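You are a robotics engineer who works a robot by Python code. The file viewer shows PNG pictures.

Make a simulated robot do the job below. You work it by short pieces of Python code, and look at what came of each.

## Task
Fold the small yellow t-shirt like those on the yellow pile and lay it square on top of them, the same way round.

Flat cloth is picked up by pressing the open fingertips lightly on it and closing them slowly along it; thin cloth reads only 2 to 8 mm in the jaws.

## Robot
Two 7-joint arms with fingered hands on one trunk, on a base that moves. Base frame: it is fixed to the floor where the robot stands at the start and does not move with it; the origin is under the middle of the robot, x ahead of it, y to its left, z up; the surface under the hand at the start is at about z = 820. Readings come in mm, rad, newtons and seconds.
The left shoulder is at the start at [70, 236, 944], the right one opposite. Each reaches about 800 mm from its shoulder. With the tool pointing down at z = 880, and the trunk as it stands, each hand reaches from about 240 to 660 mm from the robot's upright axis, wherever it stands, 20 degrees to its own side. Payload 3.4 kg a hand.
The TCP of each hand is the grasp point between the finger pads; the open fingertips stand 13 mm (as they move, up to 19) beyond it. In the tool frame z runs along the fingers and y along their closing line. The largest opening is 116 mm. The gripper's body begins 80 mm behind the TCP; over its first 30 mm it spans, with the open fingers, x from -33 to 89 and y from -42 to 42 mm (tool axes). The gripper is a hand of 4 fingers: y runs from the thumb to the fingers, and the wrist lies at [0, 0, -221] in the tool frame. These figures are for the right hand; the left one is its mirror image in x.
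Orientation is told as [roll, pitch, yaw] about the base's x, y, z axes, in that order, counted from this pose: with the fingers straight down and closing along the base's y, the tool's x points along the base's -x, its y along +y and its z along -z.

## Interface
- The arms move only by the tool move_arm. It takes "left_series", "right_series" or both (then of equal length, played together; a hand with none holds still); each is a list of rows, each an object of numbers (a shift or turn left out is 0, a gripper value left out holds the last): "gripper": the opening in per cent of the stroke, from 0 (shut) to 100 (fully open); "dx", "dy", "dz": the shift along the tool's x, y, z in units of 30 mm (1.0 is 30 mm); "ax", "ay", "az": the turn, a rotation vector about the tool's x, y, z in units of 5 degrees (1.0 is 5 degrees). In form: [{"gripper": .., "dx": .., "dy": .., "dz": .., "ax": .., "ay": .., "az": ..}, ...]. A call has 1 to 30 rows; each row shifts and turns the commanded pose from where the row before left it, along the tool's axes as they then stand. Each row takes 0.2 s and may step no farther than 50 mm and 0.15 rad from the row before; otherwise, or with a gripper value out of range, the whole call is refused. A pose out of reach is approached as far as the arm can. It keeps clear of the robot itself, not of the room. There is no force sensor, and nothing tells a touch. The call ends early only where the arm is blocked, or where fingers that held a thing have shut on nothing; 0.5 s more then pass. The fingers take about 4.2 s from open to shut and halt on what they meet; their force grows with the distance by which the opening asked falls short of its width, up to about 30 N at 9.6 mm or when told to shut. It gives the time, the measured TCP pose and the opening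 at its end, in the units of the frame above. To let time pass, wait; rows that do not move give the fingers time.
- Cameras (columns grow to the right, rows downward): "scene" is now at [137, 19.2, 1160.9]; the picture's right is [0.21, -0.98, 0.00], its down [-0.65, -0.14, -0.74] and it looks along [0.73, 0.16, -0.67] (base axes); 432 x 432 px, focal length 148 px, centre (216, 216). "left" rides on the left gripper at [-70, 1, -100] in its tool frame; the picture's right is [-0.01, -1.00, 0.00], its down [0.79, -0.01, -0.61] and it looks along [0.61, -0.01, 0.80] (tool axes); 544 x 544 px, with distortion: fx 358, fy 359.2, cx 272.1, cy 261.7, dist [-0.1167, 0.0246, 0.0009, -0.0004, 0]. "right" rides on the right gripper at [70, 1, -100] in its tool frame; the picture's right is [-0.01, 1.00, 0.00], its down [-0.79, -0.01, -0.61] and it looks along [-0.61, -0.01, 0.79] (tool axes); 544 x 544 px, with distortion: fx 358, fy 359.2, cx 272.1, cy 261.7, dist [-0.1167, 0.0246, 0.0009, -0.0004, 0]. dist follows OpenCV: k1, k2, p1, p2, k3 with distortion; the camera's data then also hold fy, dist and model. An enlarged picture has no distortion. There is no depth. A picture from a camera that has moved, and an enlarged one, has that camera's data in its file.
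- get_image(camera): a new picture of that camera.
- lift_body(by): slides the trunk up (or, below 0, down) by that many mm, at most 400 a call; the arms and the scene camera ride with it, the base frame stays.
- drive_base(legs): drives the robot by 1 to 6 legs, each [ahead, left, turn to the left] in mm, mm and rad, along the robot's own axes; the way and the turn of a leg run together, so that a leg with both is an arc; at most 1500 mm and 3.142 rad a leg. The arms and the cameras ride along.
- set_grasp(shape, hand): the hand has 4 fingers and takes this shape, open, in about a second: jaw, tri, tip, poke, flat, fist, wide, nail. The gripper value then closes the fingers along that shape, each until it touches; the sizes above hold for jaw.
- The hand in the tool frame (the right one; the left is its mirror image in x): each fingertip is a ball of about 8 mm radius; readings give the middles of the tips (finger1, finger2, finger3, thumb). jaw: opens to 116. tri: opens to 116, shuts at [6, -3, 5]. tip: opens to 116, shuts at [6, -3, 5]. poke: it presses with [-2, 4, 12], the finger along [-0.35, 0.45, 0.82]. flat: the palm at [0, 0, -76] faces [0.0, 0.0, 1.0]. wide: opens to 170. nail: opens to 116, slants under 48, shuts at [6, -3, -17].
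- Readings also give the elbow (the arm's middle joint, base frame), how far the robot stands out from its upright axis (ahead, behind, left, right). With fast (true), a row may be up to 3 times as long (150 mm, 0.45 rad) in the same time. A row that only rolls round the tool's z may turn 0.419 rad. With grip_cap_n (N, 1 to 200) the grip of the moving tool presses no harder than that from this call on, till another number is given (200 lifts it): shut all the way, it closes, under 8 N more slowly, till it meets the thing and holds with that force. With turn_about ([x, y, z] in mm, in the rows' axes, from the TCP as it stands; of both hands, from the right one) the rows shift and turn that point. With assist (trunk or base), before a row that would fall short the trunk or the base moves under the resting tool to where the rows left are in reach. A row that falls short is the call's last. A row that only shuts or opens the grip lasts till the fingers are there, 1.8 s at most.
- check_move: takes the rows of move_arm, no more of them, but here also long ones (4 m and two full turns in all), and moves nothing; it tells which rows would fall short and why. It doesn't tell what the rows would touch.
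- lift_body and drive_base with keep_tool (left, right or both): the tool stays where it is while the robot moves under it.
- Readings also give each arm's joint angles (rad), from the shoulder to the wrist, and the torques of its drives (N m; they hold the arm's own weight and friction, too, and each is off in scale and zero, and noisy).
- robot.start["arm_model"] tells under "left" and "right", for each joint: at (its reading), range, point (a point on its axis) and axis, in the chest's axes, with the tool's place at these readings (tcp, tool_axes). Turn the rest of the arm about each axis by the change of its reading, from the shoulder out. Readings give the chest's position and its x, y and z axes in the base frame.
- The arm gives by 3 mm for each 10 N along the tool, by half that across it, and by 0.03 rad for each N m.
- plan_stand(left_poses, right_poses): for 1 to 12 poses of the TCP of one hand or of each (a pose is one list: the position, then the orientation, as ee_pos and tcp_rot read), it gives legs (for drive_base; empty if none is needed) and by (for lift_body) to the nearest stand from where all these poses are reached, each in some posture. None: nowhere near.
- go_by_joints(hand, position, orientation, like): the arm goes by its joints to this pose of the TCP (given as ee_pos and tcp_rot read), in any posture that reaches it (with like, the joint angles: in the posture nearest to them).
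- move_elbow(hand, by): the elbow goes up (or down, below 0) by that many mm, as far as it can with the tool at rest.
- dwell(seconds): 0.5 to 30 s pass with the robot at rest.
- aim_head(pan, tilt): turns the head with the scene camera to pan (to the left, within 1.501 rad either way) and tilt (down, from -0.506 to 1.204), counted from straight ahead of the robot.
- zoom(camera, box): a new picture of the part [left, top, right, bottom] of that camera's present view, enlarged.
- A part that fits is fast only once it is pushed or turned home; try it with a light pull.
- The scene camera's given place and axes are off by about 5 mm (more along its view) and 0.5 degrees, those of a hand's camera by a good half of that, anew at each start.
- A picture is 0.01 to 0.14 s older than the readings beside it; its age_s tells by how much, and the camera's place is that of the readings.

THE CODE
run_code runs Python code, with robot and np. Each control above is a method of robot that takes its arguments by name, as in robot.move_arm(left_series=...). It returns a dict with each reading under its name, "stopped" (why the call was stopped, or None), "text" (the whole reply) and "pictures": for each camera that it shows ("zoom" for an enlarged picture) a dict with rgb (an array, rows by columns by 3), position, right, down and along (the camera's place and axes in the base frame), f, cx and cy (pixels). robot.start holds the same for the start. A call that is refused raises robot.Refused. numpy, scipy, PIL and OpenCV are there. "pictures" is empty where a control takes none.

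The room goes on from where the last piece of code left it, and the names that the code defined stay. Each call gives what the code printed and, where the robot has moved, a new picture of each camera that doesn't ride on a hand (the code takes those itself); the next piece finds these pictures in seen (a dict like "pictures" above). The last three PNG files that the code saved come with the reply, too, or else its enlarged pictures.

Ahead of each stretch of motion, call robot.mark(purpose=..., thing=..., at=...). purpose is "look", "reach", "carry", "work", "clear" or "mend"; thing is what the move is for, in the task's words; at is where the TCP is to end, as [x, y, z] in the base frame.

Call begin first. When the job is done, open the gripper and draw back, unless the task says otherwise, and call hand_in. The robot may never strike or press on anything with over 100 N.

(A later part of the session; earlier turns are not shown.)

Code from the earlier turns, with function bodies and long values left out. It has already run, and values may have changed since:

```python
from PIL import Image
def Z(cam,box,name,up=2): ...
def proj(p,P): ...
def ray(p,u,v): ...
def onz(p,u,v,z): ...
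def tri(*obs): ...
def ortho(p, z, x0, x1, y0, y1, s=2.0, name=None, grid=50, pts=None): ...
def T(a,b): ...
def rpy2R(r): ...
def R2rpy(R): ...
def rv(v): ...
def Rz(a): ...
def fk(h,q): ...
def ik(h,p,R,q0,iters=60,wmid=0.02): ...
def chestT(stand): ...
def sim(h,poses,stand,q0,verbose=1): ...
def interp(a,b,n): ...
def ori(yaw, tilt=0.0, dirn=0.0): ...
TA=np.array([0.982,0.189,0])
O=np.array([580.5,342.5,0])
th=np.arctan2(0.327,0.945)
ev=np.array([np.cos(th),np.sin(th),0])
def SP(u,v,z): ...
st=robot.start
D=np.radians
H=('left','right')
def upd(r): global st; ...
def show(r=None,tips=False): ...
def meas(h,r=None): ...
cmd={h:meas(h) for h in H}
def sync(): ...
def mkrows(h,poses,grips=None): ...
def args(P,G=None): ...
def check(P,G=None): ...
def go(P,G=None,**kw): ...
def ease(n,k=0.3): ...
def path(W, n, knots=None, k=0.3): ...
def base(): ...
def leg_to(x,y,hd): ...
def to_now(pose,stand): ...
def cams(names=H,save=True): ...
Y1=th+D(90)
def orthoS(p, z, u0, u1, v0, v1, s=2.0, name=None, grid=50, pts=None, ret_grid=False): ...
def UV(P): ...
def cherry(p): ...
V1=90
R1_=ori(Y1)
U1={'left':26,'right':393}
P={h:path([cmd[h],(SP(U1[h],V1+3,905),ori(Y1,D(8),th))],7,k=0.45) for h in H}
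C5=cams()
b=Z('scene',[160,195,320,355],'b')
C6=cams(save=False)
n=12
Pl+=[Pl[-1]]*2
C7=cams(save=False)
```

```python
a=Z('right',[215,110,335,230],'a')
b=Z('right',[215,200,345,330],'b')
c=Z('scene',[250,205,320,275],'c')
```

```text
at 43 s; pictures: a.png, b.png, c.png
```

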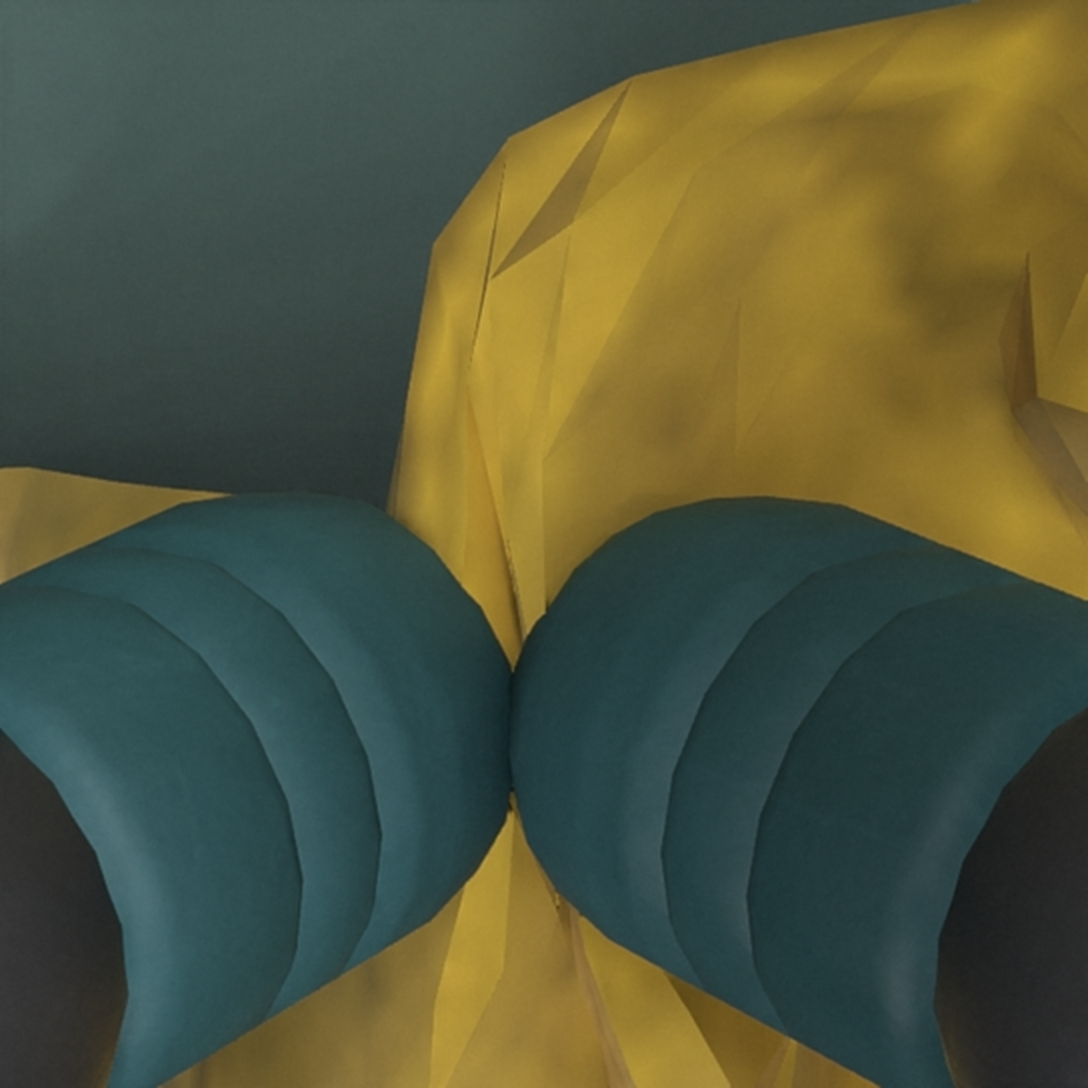

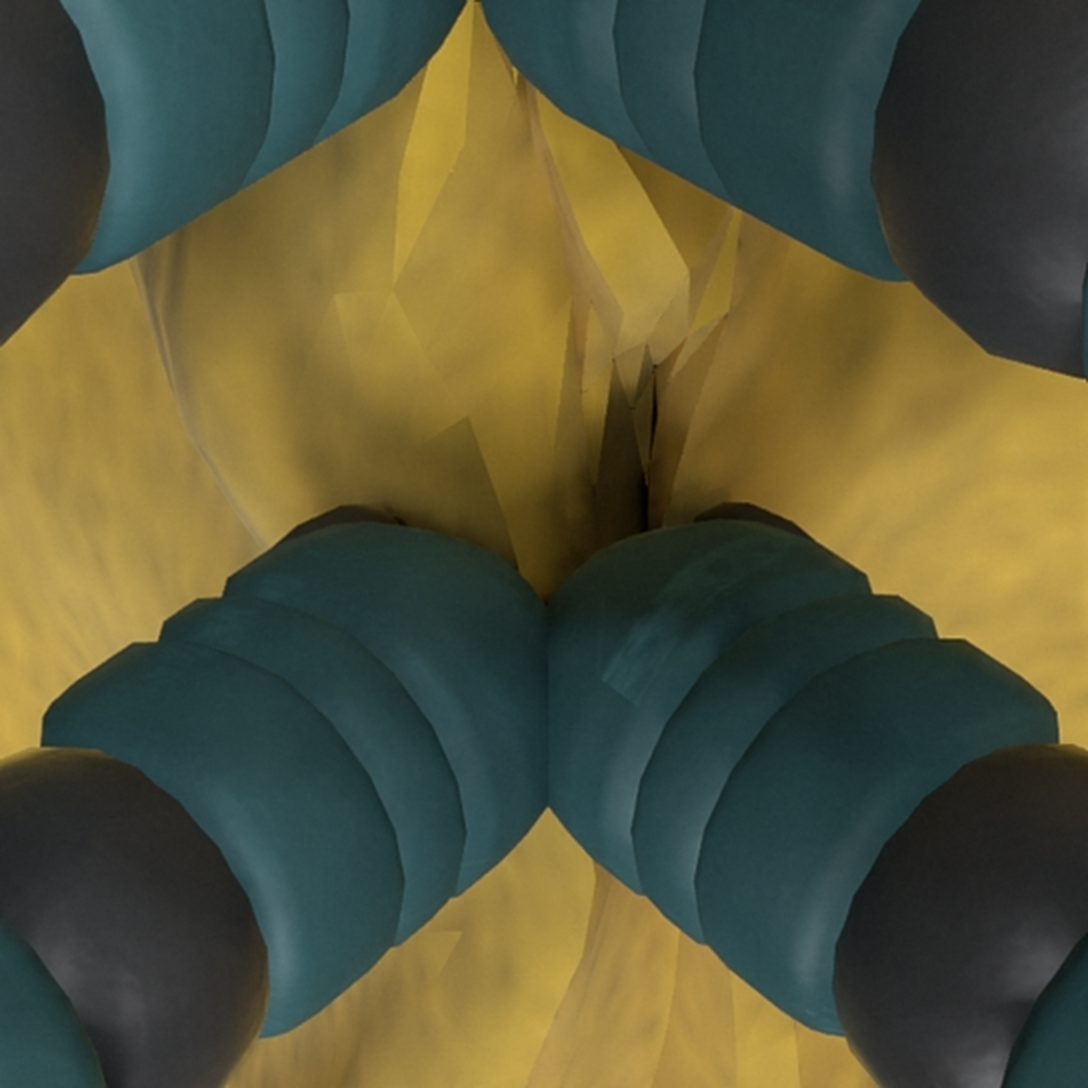

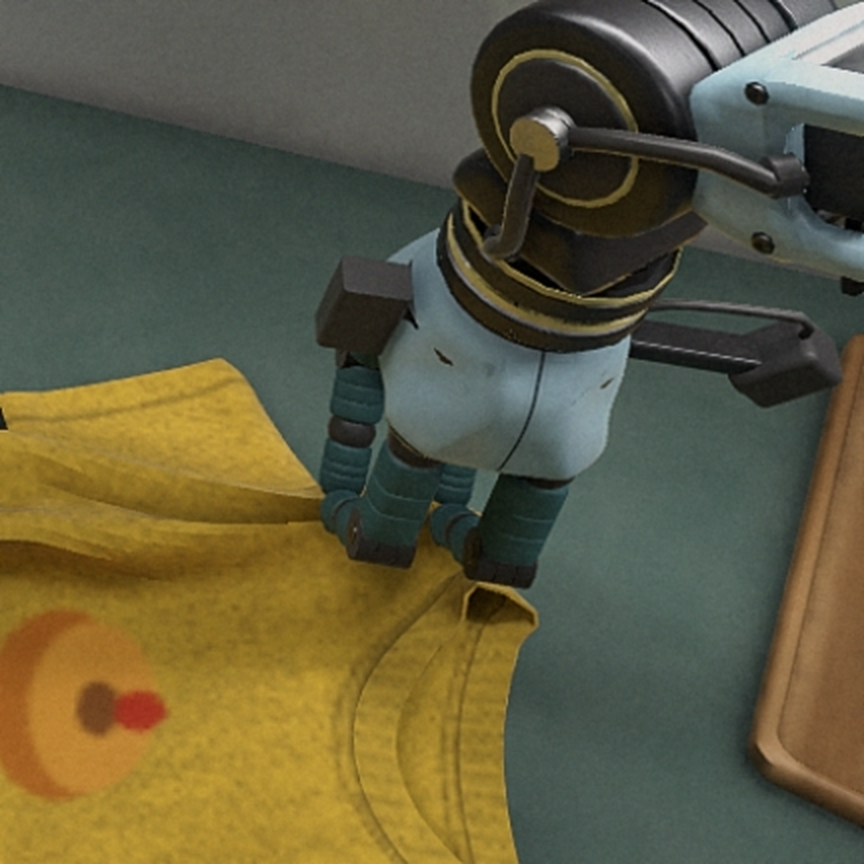

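```python
robot.mark(purpose='mend',thing='small yellow t-shirt',at=SP(385,102,832).round(0).tolist())
Pr=path([cmd['right'],(SP(392,98,838),R1_)],6,k=0.45)
Pr+=[(SP(392-7*t**2,98+15*t,838+3*np.sin(np.pi*t)+1*t),R1_) for t in np.arange(1,9)/8]
go({'right':Pr},{'right':[None]*6+list(np.linspace(12,48,8))}); show(tips=True)
C8=cams(save=False)
a=Z('right',[100,40,460,400],'a')
orthoS(C8['right'],823,320,480,0,220,4,'o1',grid=20,pts=[(404,113-32),(404,113+32),(366,113-32),(366,113+32)]);
```

```text
right res [ 0.6 -0.3 -0.1] rot [0.001, -0.002, -0.001] gap 46.5
t 46.8 stopped None base [174.1, -22.5, 0.34] chest [179.7, -22.9, 1217.8]
left [692.5 328.6 832.1] [0.0, 0.003, 1.901] gap 16.4 q [ 1.48  0.18 -2.15  0.72 -1.16  1.11  0.46] elb [409.0, 337.0, 1177.0]
   tips [[-19.0, 4.5, 0.2], [19.0, 8.2, 1.1], [18.7, -7.5, 1.8], [-18.6, -11.1, 1.8]] tq [11.52, 0.26, 1.48, -0.64, 0.0, 0.62, 0.01]
right [813.8  15.3 838.9] [-0.002, 0.0, 1.903] gap 46.5 q [ 1.45  0.19 -2.08  0.64 -1.2   1.16  0.41] elb [583.0, -158.0, 1172.0]
   tips [[18.3, 31.6, 3.9], [-19.1, 32.5, 6.0], [-18.6, -31.3, 5.0], [18.4, -32.0, 5.0]] tq [24.91, -0.47, 1.39, -1.72, -0.01, 0.02, 0.16]
at 47 s; pictures: scene, a.png, o1.png
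```

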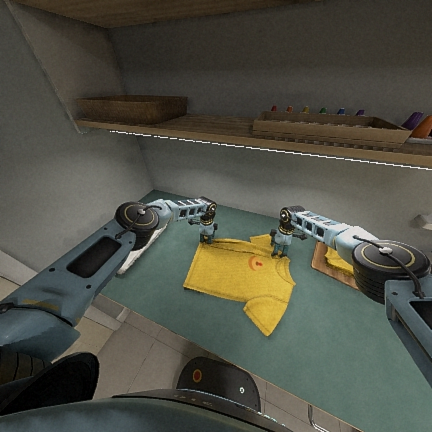

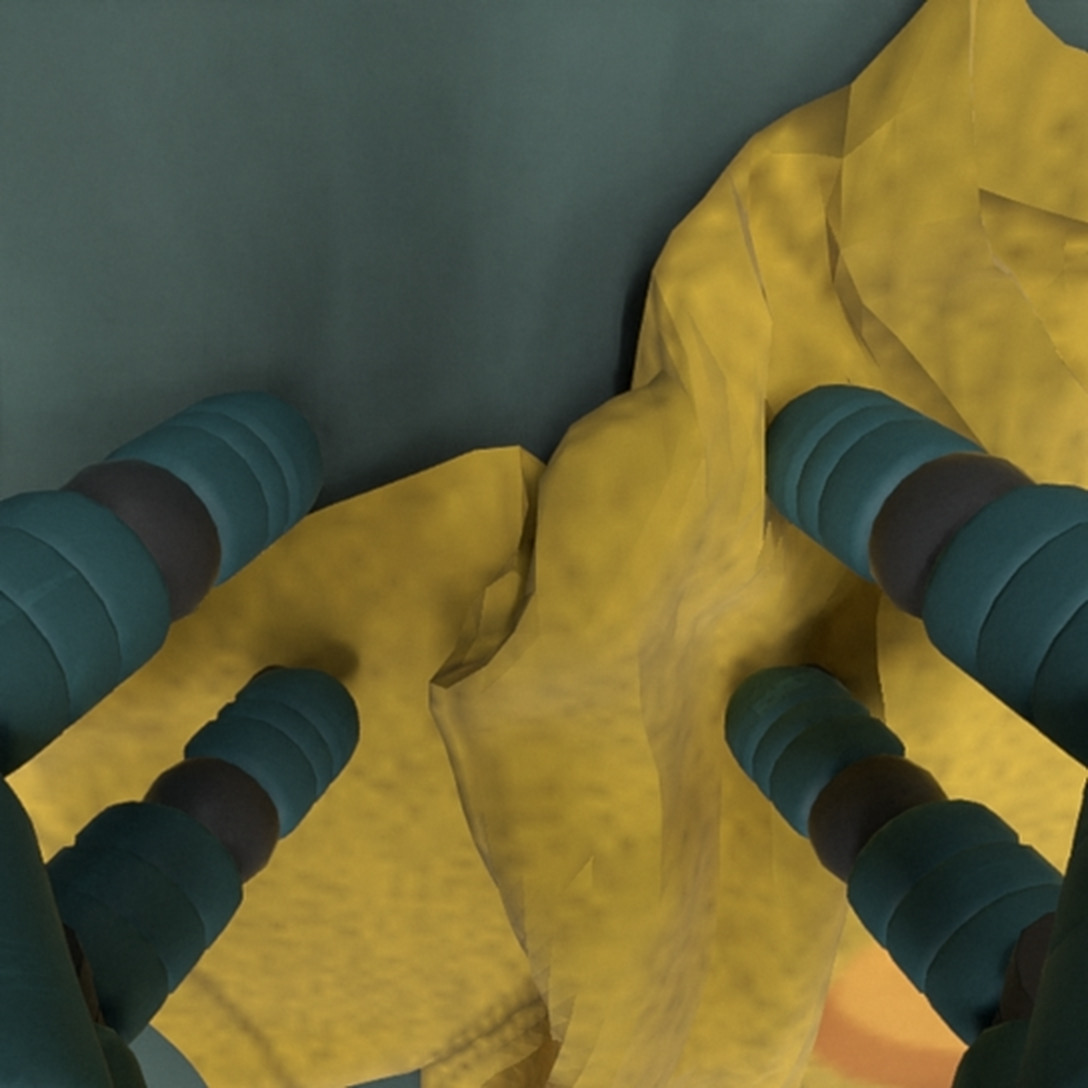

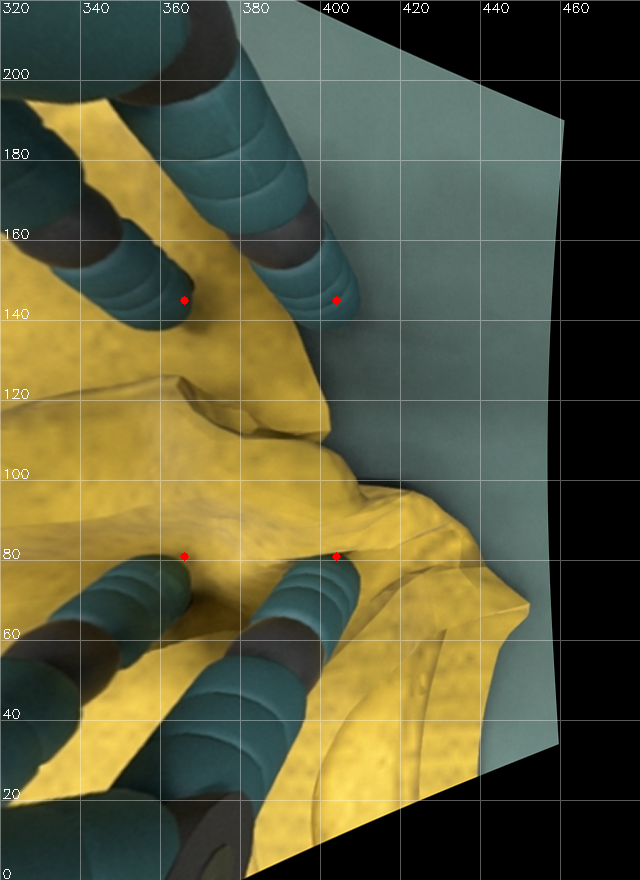

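```python
Pr=[(SP(383,113,847),R1_),(SP(377,115,851),R1_),(SP(373,117,848),R1_),(SP(372,117,840),R1_),(SP(372,117,834),R1_),(SP(372,117,832),R1_)]
Gr=[44,40,38,38,38,38]
n=9
Pr+=[(SP(372,117-12*t,831.8-1.1*t),R1_) for t in np.arange(1,n+1)/n]; Pr+=[Pr[-1]]*2
Gr+=list(np.linspace(38,0,n+1)[1:])+[0,0]
go({'right':Pr},{'right':Gr}); show(tips=True)
C8=cams(save=False)
a=Z('right',[130,70,430,370],'a')
b=Z('scene',[160,195,320,355],'b')
```

```text
right res [1.3 0.3 2.2] rot [0.002, -0.005, -0.002] gap 14.7
t 54.4 stopped None base [174.1, -22.4, 0.34] chest [179.3, -22.6, 1217.8]
left [692.2 328.7 832.3] [0.0, 0.003, 1.901] gap 16.1 q [ 1.48  0.18 -2.15  0.72 -1.16  1.12  0.45] elb [409.0, 337.0, 1177.0]
   tips [[-19.0, 4.5, 0.2], [19.3, 7.8, 1.6], [18.7, -7.5, 1.8], [-19.4, -10.2, 1.5]] tq [11.49, 0.28, 1.3, -0.83, -0.14, 0.54, 0.03]
right [802.7  25.6 832.9] [-0.005, 0.0, 1.902] gap 14.7 q [ 1.46  0.19 -2.08  0.7  -1.22  1.14  0.47] elb [583.0, -159.0, 1172.0]
   tips [[18.9, 6.2, 1.2], [-18.8, 7.6, 2.0], [-18.4, -8.6, 0.6], [18.8, -11.3, 2.4]] tq [19.05, -0.4, 0.53, -1.18, 0.09, 0.98, 0.09]
at 56 s; pictures: scene, a.png, b.png
```

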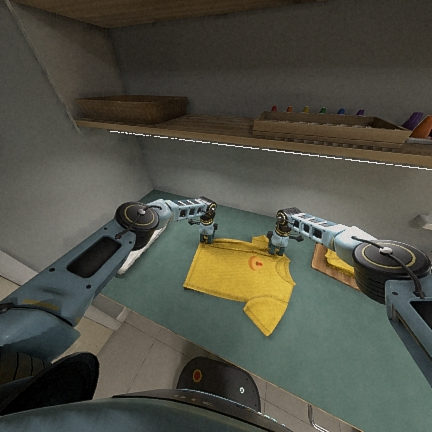

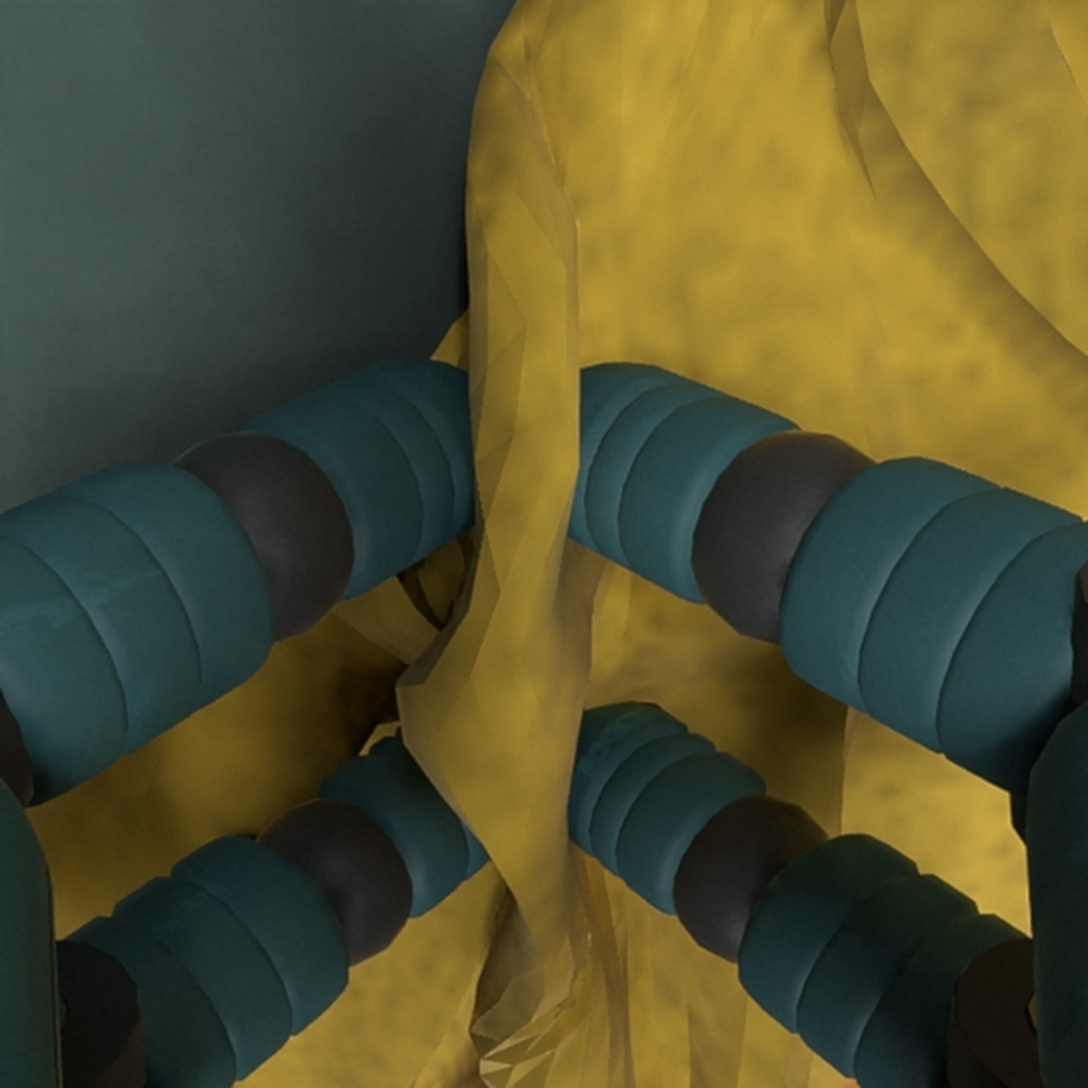

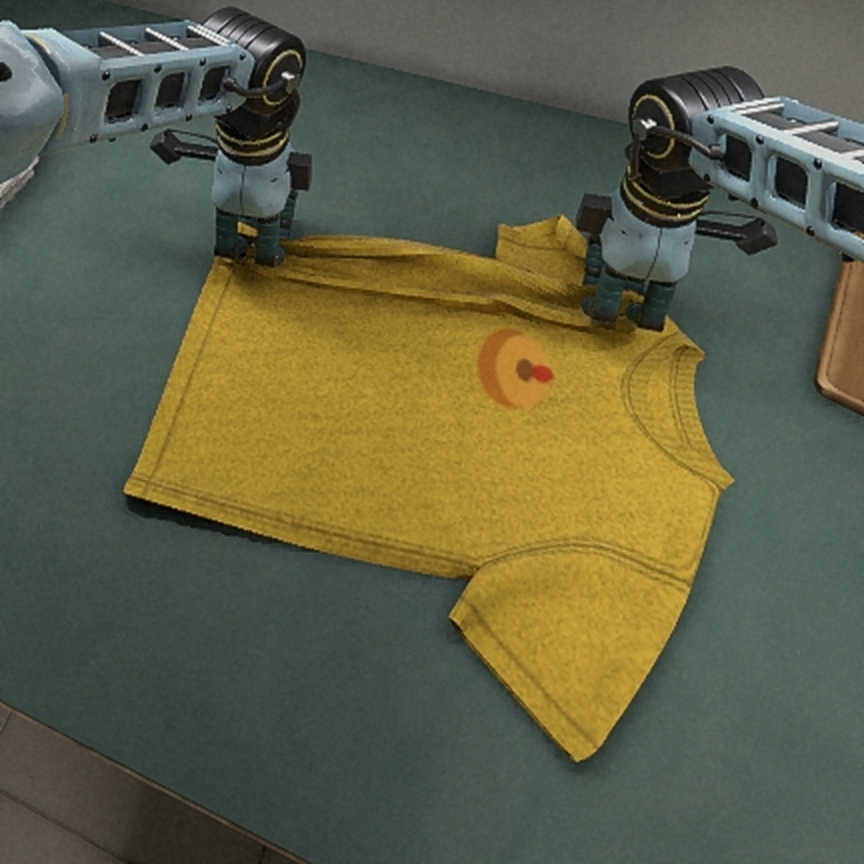

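```python
def stand_now():
    b=base(); c=np.array(st['chest position']); d=Rz(b[2])@np.array([9.,0,0]); return (c[0]-d[0],c[1]-d[1],b[2],c[2])
def shelf_clear(out,poses):
    best=1e9
    for (q,e,er,pts),(p,R) in zip(out,poses):
        S=[(p-R[:,2]*d,r) for d,r in ((0,20),(45,48),(90,50),(130,52),(175,50),(221,62))]+[(pts[3]+(pts[5]-pts[3])*t,55) for t in (0,.33,.66)]
        for c,r in S:
            a=c@TA; d1=np.hypot(max(748-a,0),max(1304-c[2],0,c[2]-1330)); d2=np.hypot(max(768-a,0,a-800),max(1283-c[2],0))
            best=min(best,min(d1,d2)-r)
    return round(best)
UH={'left':46,'right':375}
Plift={};Play={}
for h in H:
    u=UH[h]; dz=8 if h=='left' else 0
    W=[cmd[h],(SP(u,104,880),ori(Y1,D(8),th)),(SP(u,115,1000),ori(Y1,D(42),th)),(SP(u,145,1120),ori(Y1,D(72),th)),(SP(u,195,1188+dz),ori(Y1,D(85),th))]
    Plift[h]=path(W,22,k=0.2)
    out=sim(h,Plift[h],stand_now(),st[h+'_joint angles'],7); print('clear',shelf_clear(out,Plift[h]))
    dv=-22 if h=='left' else 0
    W=[Plift[h][-1],(SP(u,150,1150+dz),ori(Y1,D(80),th)),(SP(u,-20+dv/2,1000),ori(Y1,D(50),th)),(SP(u,-200+dv,848),ori(Y1,D(15),th))]
    Play[h]=path(W,28,k=0.15)
    sim(h,Play[h],stand_now(),out[-1][0],9)
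check(Plift)
```

```text
l [691. 330. 838.] [ 1.38  0.25 -1.85  0.77 -1.47  1.2   0.51] err 0 0.0 elb [ 401.  350. 1161.]
l [700. 335. 957.] [ 1.5   0.68 -1.68  1.6  -2.07  1.13  1.05] err 0 0.0 elb [ 331.  440. 1199.]
l [ 720.  342. 1080.] [ 1.68  0.83 -1.82  1.93 -2.67  1.06  1.51] err 0 0.0 elb [ 298.  462. 1235.]
l [ 780.  363. 1196.] [ 2.32  0.4  -2.54  1.75 -2.83  0.88  2.26] err 5 0.03 elb [ 328.  376. 1377.]
clear 32
l [ 776.  361. 1193.] [ 2.32  0.41 -2.54  1.77 -2.83  0.88  2.26] err 4 0.03 elb [ 326.  378. 1377.]
l [ 649.  317. 1075.] [ 1.73  0.95 -1.9   2.26 -2.8   1.23  1.65] err 0 0.0 elb [ 265.  477. 1238.]
l [506. 268. 948.] [ 1.63  0.98 -2.06  2.48 -2.59  1.32  1.72] err 8 0.01 elb [ 257.  481. 1216.]
l [386. 226. 848.] [ 1.4   0.94 -2.17  2.48 -2.5   1.28  1.77] err 11 0.02 elb [ 261.  475. 1172.]
r [801.  25. 838.] [ 1.37  0.25 -1.83  0.74 -1.48  1.21  0.51] err 0 0.0 elb [ 586. -172. 1158.]
r [806.  24. 956.] [ 1.5   0.68 -1.69  1.61 -2.08  1.14  1.07] err 0 0.0 elb [ 589. -289. 1199.]
r [ 827.   31. 1077.] [ 1.69  0.82 -1.83  1.94 -2.66  1.08  1.52] err 0 0.0 elb [ 577. -326. 1236.]
r [ 887.   52. 1188.] [ 2.3   0.39 -2.54  1.76 -2.83  0.91  2.26] err 5 0.03 elb [ 548. -239. 1374.]
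clear 33
r [ 884.   51. 1185.] [ 2.31  0.4  -2.54  1.78 -2.83  0.91  2.26] err 5 0.03 elb [ 548. -241. 1374.]
r [ 762.    8. 1072.] [ 1.75  0.93 -1.93  2.24 -2.8   1.23  1.68] err 0 0.0 elb [ 564. -353. 1240.]
r [627. -38. 948.] [ 1.44  1.03 -1.86  2.48 -2.61  1.38  1.63] err 0 0.0 elb [ 549. -376. 1188.]
r [514. -77. 848.] [ 1.09  1.03 -1.82  2.48 -2.52  1.39  1.6 ] err 0 0.0 elb [ 530. -383. 1136.]
check: left hand would fall short: row 22 (row 22: joint 3, 5 at its end (1 is at the shoulder); short by 6.0 mm and 0.035 rad; another posture of the arm reaches the last pose; with assist the robot looks for a place from which the rows are in reach)
right hand would fall short: row 22 (row 22: joint 3, 5 at its end (1 is at the shoulder); short by 6.0 mm and 0.035 rad; another posture of the arm reaches the last pose; with assist the robot looks for a place from which the rows are in reach)
left fingertips at the last pose, as now bent (base frame): [[772.0, 380.0, 1191.0], [786.0, 345.0, 1188.0], [788.0, 345.0, 1204.0], [775.0, 381.0, 1207.0]]
right fingertips at the last pose, as now bent (base
at 59 s; pictures: scene
```

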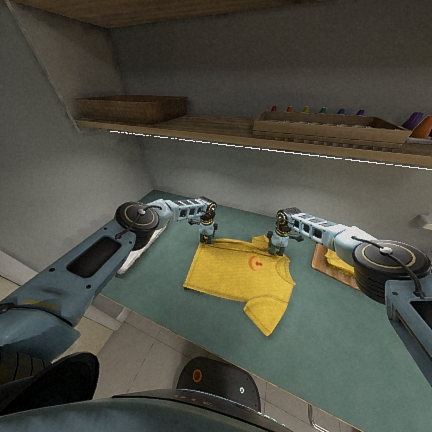

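```python
for h in H:
    u=UH[h]; dz=6 if h=='left' else 0
    W=[cmd[h],(SP(u,104,880),ori(Y1,D(8),th)),(SP(u,115,1000),ori(Y1,D(42),th)),(SP(u,140,1120),ori(Y1,D(68),th)),(SP(u,178,1186+dz),ori(Y1,D(77),th))]
    Plift[h]=path(W,22,k=0.2)
    out=sim(h,Plift[h],stand_now(),st[h+'_joint angles'],0); print('clear',shelf_clear(out,Plift[h]),max(o[1] for o in out),out[-1][0])
r=check(Plift)
if r['text'].startswith('every row'):
    robot.mark(purpose='work',thing='small yellow t-shirt',at=Plift['right'][-1][0].round(0).tolist())
    go(Plift); sync() if st['stopped'] else None; show(tips=True)
    C9=cams()
    b=Z('scene',[130,130,350,350],'b')
```

```text
clear 30 0.01870109603381315 [ 1.87  0.76 -1.86  1.81 -2.76  0.99  1.57]
clear 22 0.019305214959206705 [ 1.87  0.76 -1.88  1.83 -2.77  1.01  1.6 ]
check: every row is in reach
left fingertips at the last pose, as now bent (base frame): [[755.0, 374.0, 1188.0], [769.0, 339.0, 1184.0], [772.0, 340.0, 1200.0], [759.0, 376.0, 1203.0]]
right fingertips at the last pose, as now bent (base frame): [[877.0, 28.0, 1180.0], [865.0, 64.0, 1178.0], [868.0, 65.0, 1194.0], [882.0, 29.0, 1197.0]]
left res [-1.5 -0.2 -0.1] rot [-0.001, 0.002, -0.003] gap 15.4
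right res [-1.  -0.2  1. ] rot [0.002, 0.001, 0.0] gap 14.0
t 67.8 stopped None base [174.0, -22.5, 0.34] chest [179.0, -22.7, 1219.2]
left [ 762.3  357.  1191.9] [-1.342, 0.0, 1.901] gap 15.4 q [ 2.03  0.72 -2.05  1.83 -2.73  0.95  1.7 ] elb [301.0, 443.0, 1306.0]
   tips [[-19.1, 4.9, 0.0], [19.6, 6.1, 1.1], [19.6, -9.8, 3.5], [-18.4, -11.3, 2.3]] tq [12.67, -1.44, 6.16, -1.5, -0.86, 0.23, 0.05]
right [ 870.3   46.1 1187. ] [-1.344, -0.002, 1.904] gap 14.0 q [ 2.05  0.72 -2.09  1.84 -2.75  0.97  1.74] elb [566.0, -306.0, 1309.0]
   tips [[19.5, 4.0, -0.3], [-18.8, 7.6, 2.0], [-19.1, -8.4, 2.2], [19.1, -12.3, 3.3]] tq [20.46, -1.08, 4.44, -1.69, -0.84, 0.43, 0.04]
at 69 s; pictures: scene, hands.png, b.png
```

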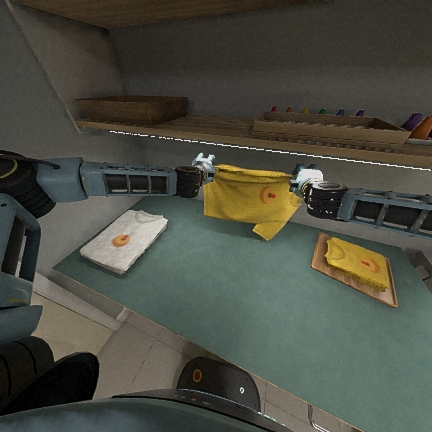

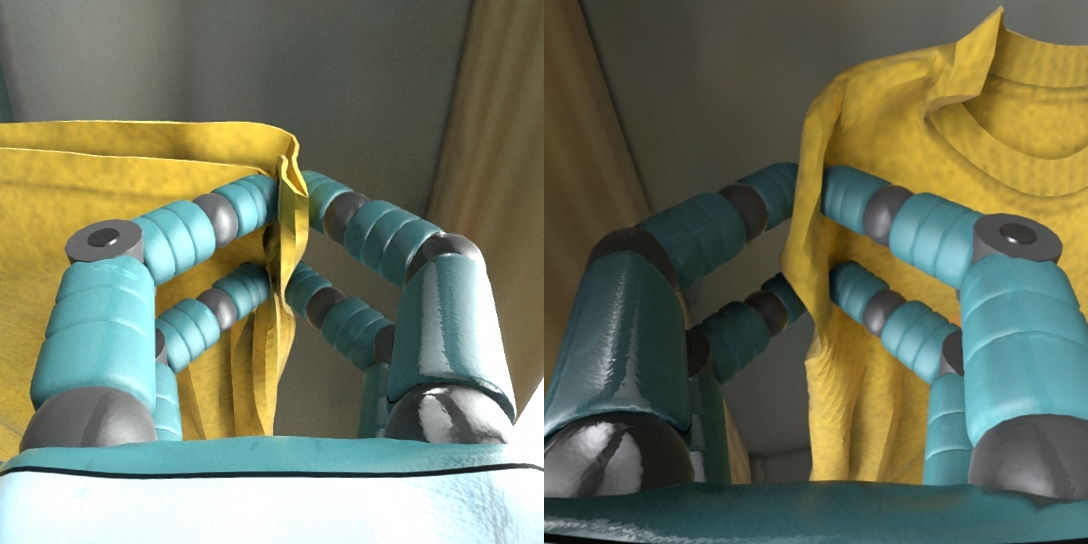

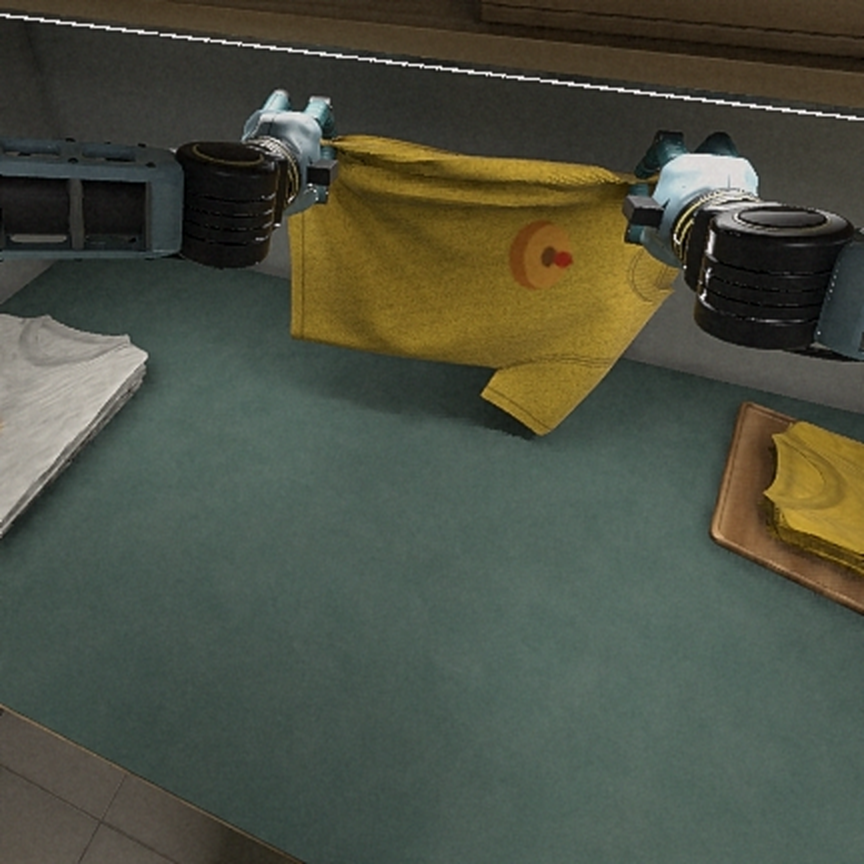

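```python
def onv(p,u_,v_,v):
    d=ray(p,u_,v_); o=np.asarray(p['position']); return o+d*(v-(o-O)@ev)/(d@ev)
for n,uv in dict(tip=(543,434),cuff=(482,396),armpit=(497,368),hem=(291,337),cherry=(563,260)).items():
    print(n,UV(onz(b,uv[0]/2,uv[1]/2,822)),[UV(onv(b,uv[0]/2,uv[1]/2,v)) for v in (175,195)])
c=Z('scene',[240,205,290,255],'c')
```

```text
tip [352.05 175.46 822.  ] [array([351.91, 175.  , 822.52]), array([357.76, 195.  , 799.77])]
cuff [270.03 226.83 822.  ] [array([263.38, 175.  , 875.84]), array([265.95, 195.  , 855.06])]
armpit [289.54 288.85 822.  ] [array([272.93, 175.  , 929.03]), array([275.84, 195.  , 910.23])]
hem [-29.39 287.98 822.  ] [array([  9.38, 175.  , 928.36]), array([  2.52, 195.  , 909.53])]
cherry [402.45 604.38 822.  ] [array([ 310.15,  175.  , 1094.12]), array([ 314.44,  195.  , 1081.44])]
at 70 s; pictures: c.png
```

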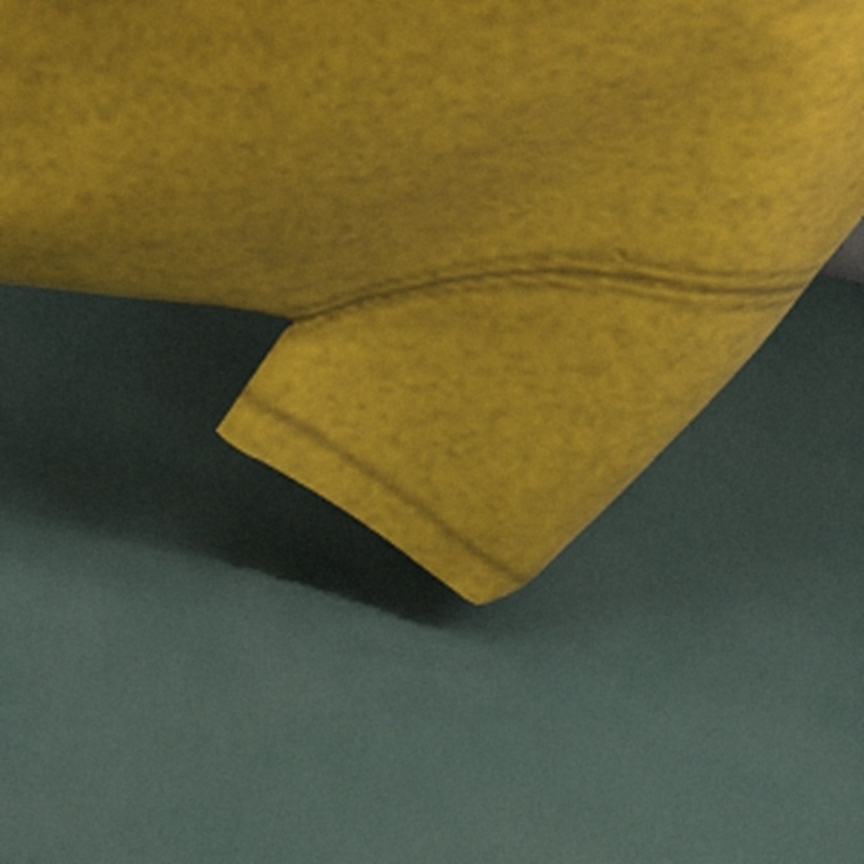

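```python
for h in H:
    u=UH[h]; dz=6 if h=='left' else 0; dv=-12 if h=='left' else 0
    W=[cmd[h],(SP(u,100,1157+dz),ori(Y1,D(66),th)),(SP(u,-20+dv/3,1055+dz),ori(Y1,D(40),th)),(SP(u,-130+dv*2/3,950),ori(Y1,D(15),th)),(SP(u,-232+dv,850),ori(Y1,D(0),th))]
    Play[h]=path(W,30,k=0.15)
    out=sim(h,Play[h],stand_now(),st[h+'_joint angles'],0); print('clear',shelf_clear(out,Play[h]),[round(o[1]) for o in out],out[-1][0])
r=check(Play)
if r['text'].startswith('every row'):
    robot.mark(purpose='work',thing='small yellow t-shirt',at=Play['right'][-1][0].round(0).tolist())
    go(Play); sync() if st['stopped'] else None; show(tips=True)
    C10=cams()
    b=Z('scene',[130,200,330,400],'b')
```

```text
clear 32 [0, 0, 0, 0, 0, 0, 0, 0, 0, 0, 0, 0, 0, 0, 0, 0, 0, 0, 0, 0, 0, 0, 0, 0, 0, 0, 0, 0, 0, 0] [ 1.07  1.05 -1.73  2.46 -2.2   1.4   1.47]
clear 23 [0, 0, 0, 0, 0, 0, 0, 0, 0, 0, 0, 0, 0, 0, 0, 0, 0, 0, 0, 0, 0, 0, 0, 0, 0, 0, 0, 0, 0, 0] [ 1.09  1.02 -1.74  2.42 -2.17  1.4   1.48]
check: every row is in reach
left fingertips at the last pose, as now bent (base frame): [[354.0, 236.0, 850.0], [364.0, 199.0, 849.0], [379.0, 204.0, 847.0], [368.0, 241.0, 848.0]]
right fingertips at the last pose, as now bent (base frame): [[487.0, -107.0, 849.0], [471.0, -73.0, 847.0], [485.0, -68.0, 848.0], [502.0, -102.0, 847.0]]
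left res [-1.6 -0.4 -0.3] rot [-0.0, -0.005, 0.0] gap 13.6
right res [ 0.5  0.  -0.4] rot [-0.001, -0.004, 0.002] gap 14.0
t 77.7 stopped None base [174.0, -22.5, 0.34] chest [177.5, -23.2, 1219.1]
left [363.4 218.8 849.7] [-0.005, 0.002, 1.904] gap 13.6 q [ 1.54  0.95 -2.2   2.47 -2.13  1.19  1.63] elb [261.0, 478.0, 1197.0]
   tips [[-19.2, 2.5, 0.0], [19.5, 8.6, 2.7], [18.6, -6.3, 2.6], [-18.4, -11.3, 2.3]] tq [7.5, 0.34, 3.52, 2.34, 0.08, -0.07, 0.0]
right [484.4 -87.7 849.6] [-0.004, 0.002, 1.906] gap 14.0 q [ 1.57  0.91 -2.21  2.43 -2.08  1.17  1.63] elb [563.0, -351.0, 1202.0]
   tips [[19.2, 4.5, 0.4], [-18.7, 9.1, 1.9], [-18.5, -6.9, 0.8], [17.8, -10.4, 1.8]] tq [12.43, -1.47, 2.35, 1.63, 0.27, 0.21, 0.05]
at 79 s; pictures: scene, hands.png, b.png
```

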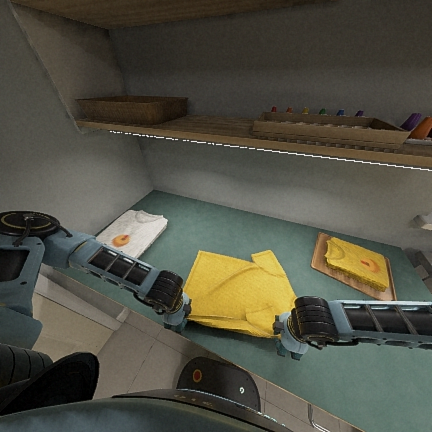

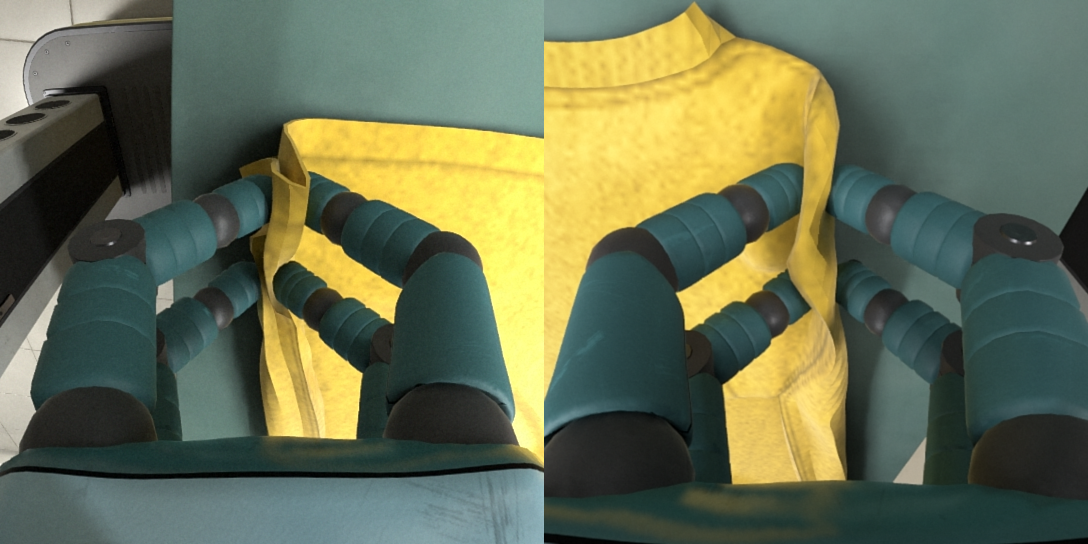

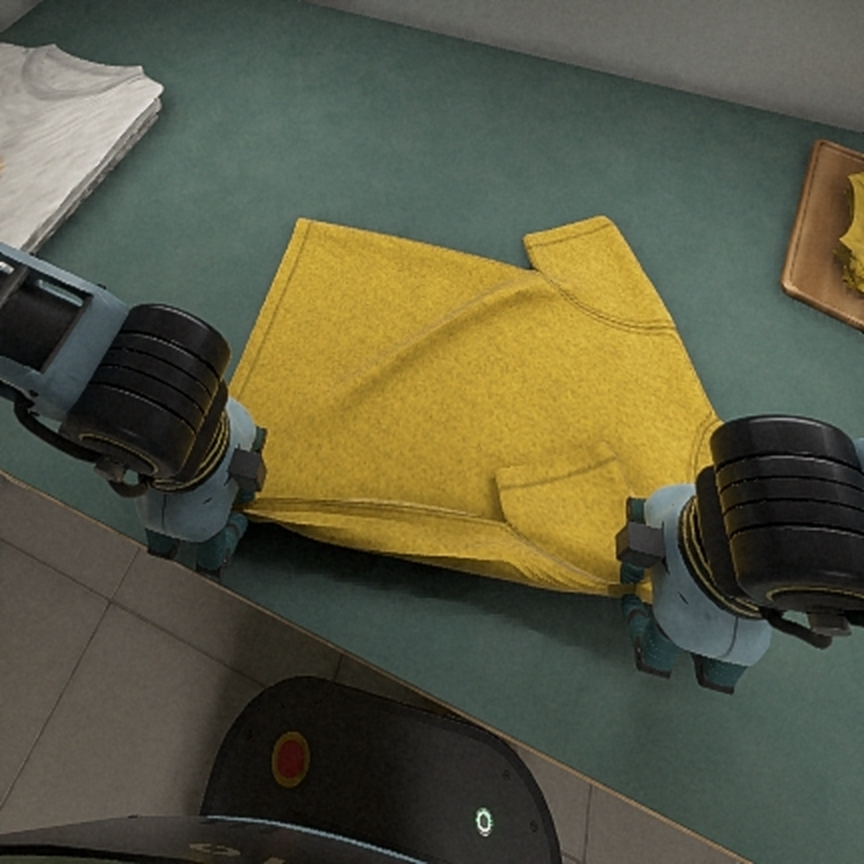

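```python
orthoS(b,823,-40,490,-300,200,1.9,'o2')
im1=orthoS(C10['left'],823,-30,250,-300,50,2,ret_grid=True); im2=orthoS(C10['right'],823,220,480,-300,50,2,ret_grid=True)
Image.fromarray(np.hstack([im1,im2])).save('o1.png')
a=Z('left',[180,90,380,290],'a')
```

```text
at 82 s; pictures: o2.png, o1.png, a.png
```

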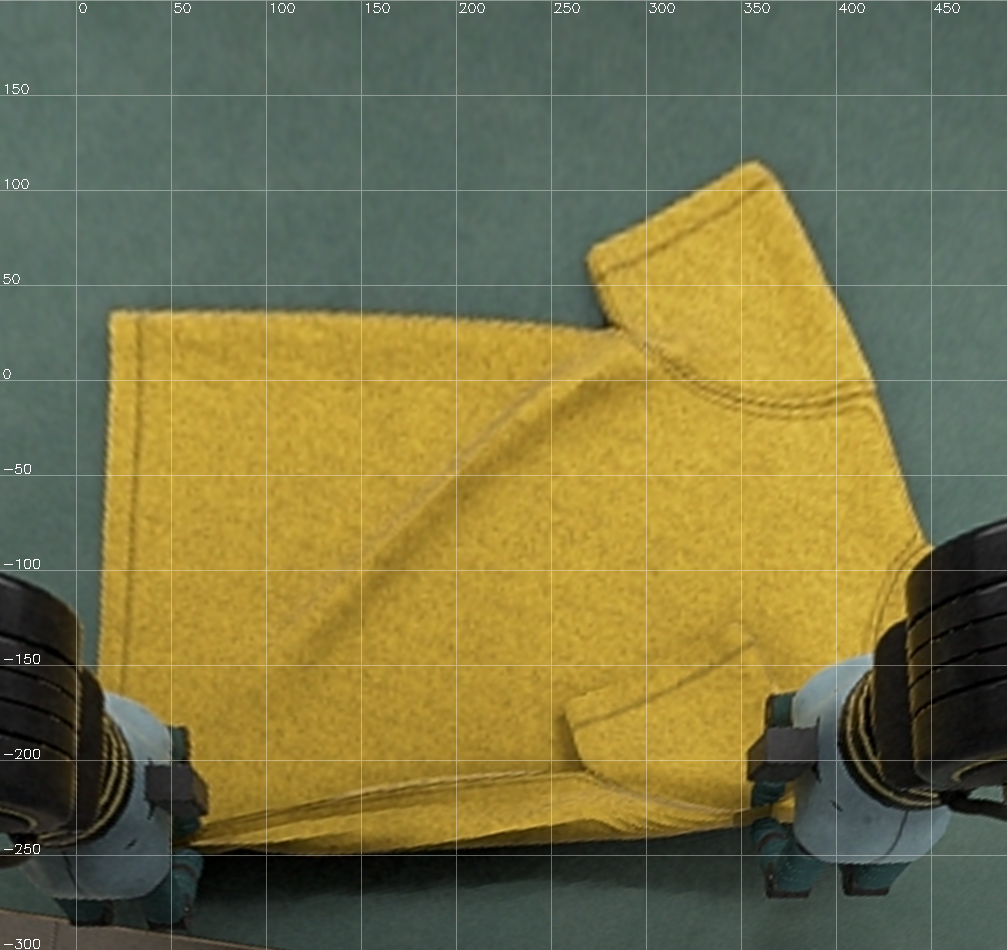

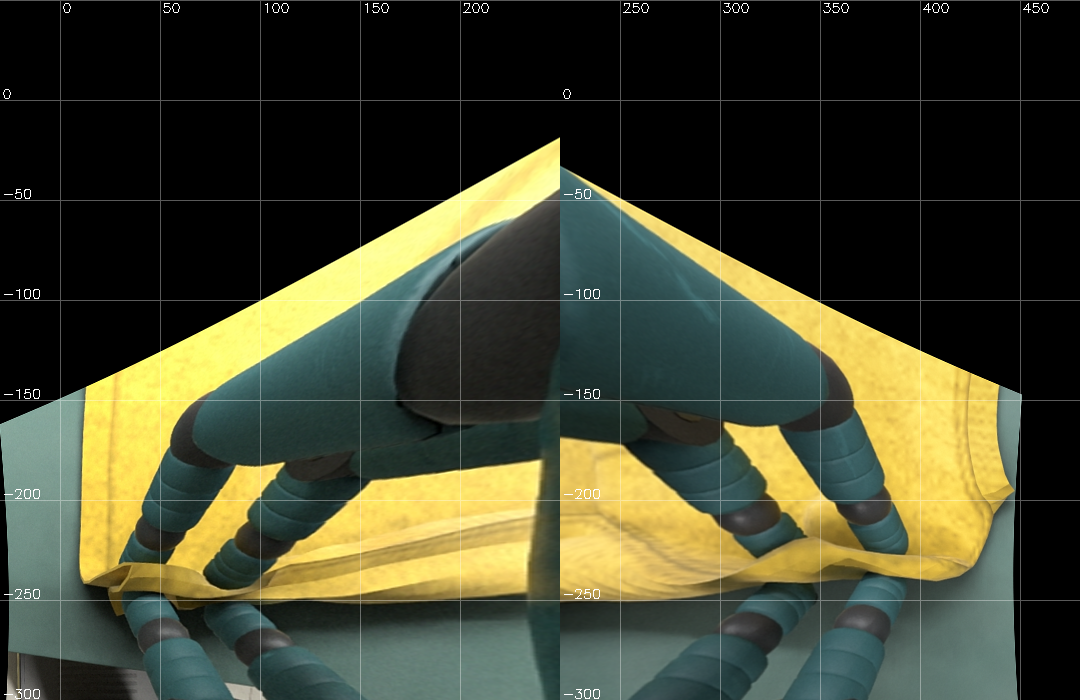

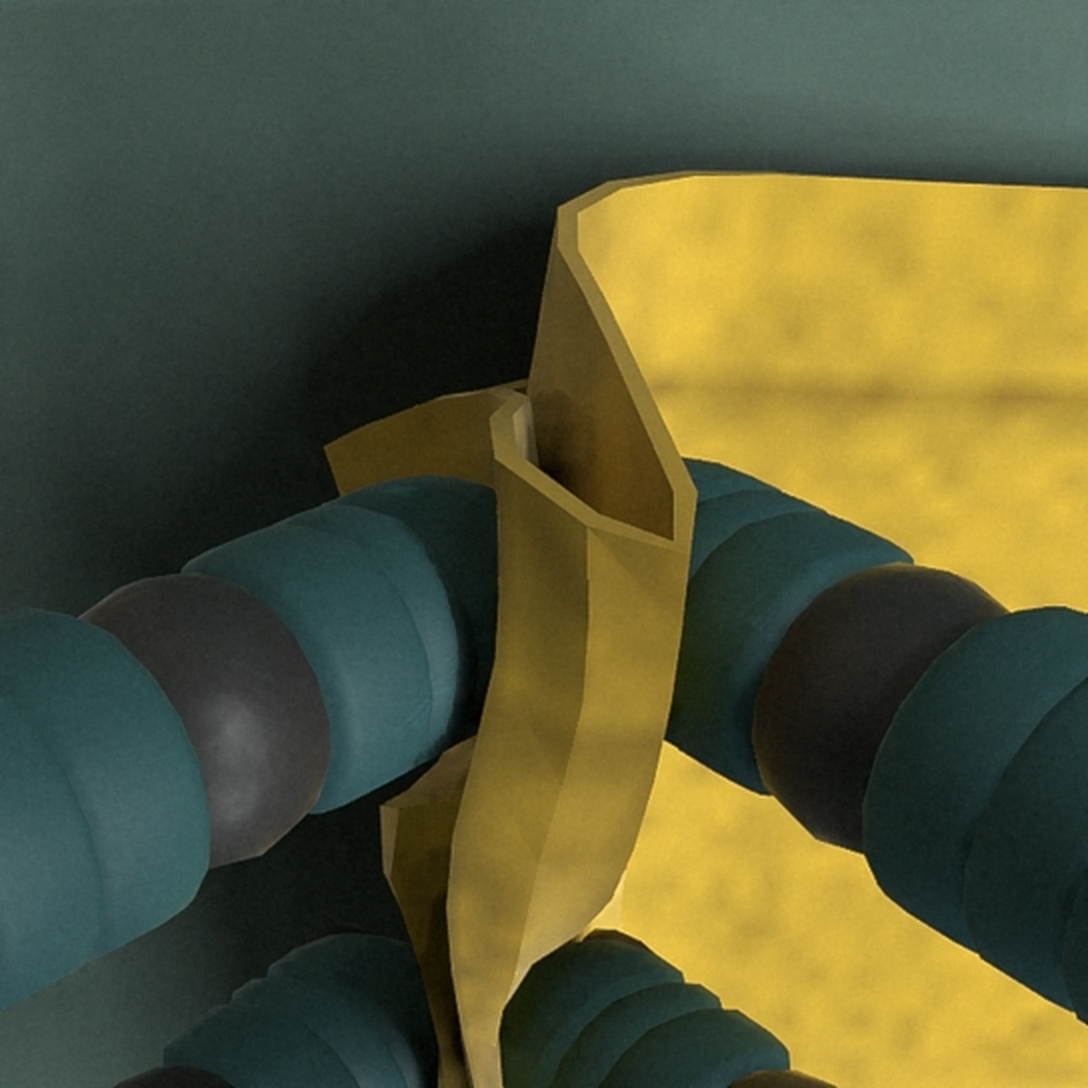

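```python
robot.mark(purpose='work',thing='small yellow t-shirt',at=SP(375,-214,850).round(0).tolist())
P={};G={}
for h,v1 in (('left',-214),('right',-222)):
    u=UH[h]; Rb=ori(Y1,-D(28),th)
    P[h]=path([cmd[h],(SP(u,v1,847),Rb)],6,k=0.4)
    P[h]+=[(SP(u,v1+10*t,847+4*t),Rb) for t in np.arange(1,8)/7]
    G[h]=[None]*6+list(np.linspace(14,40,6))+[40]
check(P,G)
go(P,G); show(tips=True)
C11=cams()
a=Z('left',[130,60,450,380],'a')
b=Z('right',[100,40,460,400],'b')
```

```text
check: every row is in reach
left fingertips at the last pose, as now bent (base frame): [[393.0, 249.0, 852.0], [399.0, 211.0, 852.0], [413.0, 216.0, 846.0], [404.0, 253.0, 844.0]]
right fingertips at the last pose, as now bent (base frame): [[505.0, -101.0, 852.0], [489.0, -66.0, 853.0], [503.0, -62.0, 847.0], [518.0, -96.0, 844.0]]
left res [-1.6 -0.1 -0.4] rot [0.002, 0.001, -0.003] gap 38.8
right res [ 0.4  0.2 -0.6] rot [0.002, 0.001, 0.002] gap 39.9
t 85.6 stopped None base [174.0, -22.5, 0.34] chest [178.2, -22.9, 1218.6]
left [401.2 232.2 850.6] [0.489, -0.002, 1.901] gap 38.8 q [ 1.49  0.77 -2.04  1.92 -1.35  1.32  1.05] elb [306.0, 455.0, 1189.0]
   tips [[-20.3, 28.2, 4.8], [18.8, 28.0, 5.0], [19.0, -27.8, 5.5], [-19.1, -27.5, 5.0]] tq [10.51, 0.7, 4.93, 1.61, 0.34, 0.2, 0.08]
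right [503.2 -81.  850.4] [0.489, -0.002, 1.906] gap 39.9 q [ 1.52  0.77 -2.08  1.95 -1.34  1.28  1.07] elb [578.0, -314.0, 1194.0]
   tips [[19.0, 28.4, 5.2], [-19.2, 27.8, 6.1], [-19.0, -28.9, 3.8], [18.3, -28.0, 4.7]] tq [16.25, -1.11, 3.14, 1.01, 0.38, 0.18, 0.08]
at 86 s; pictures: scene, hands.png, a.png, b.png
```

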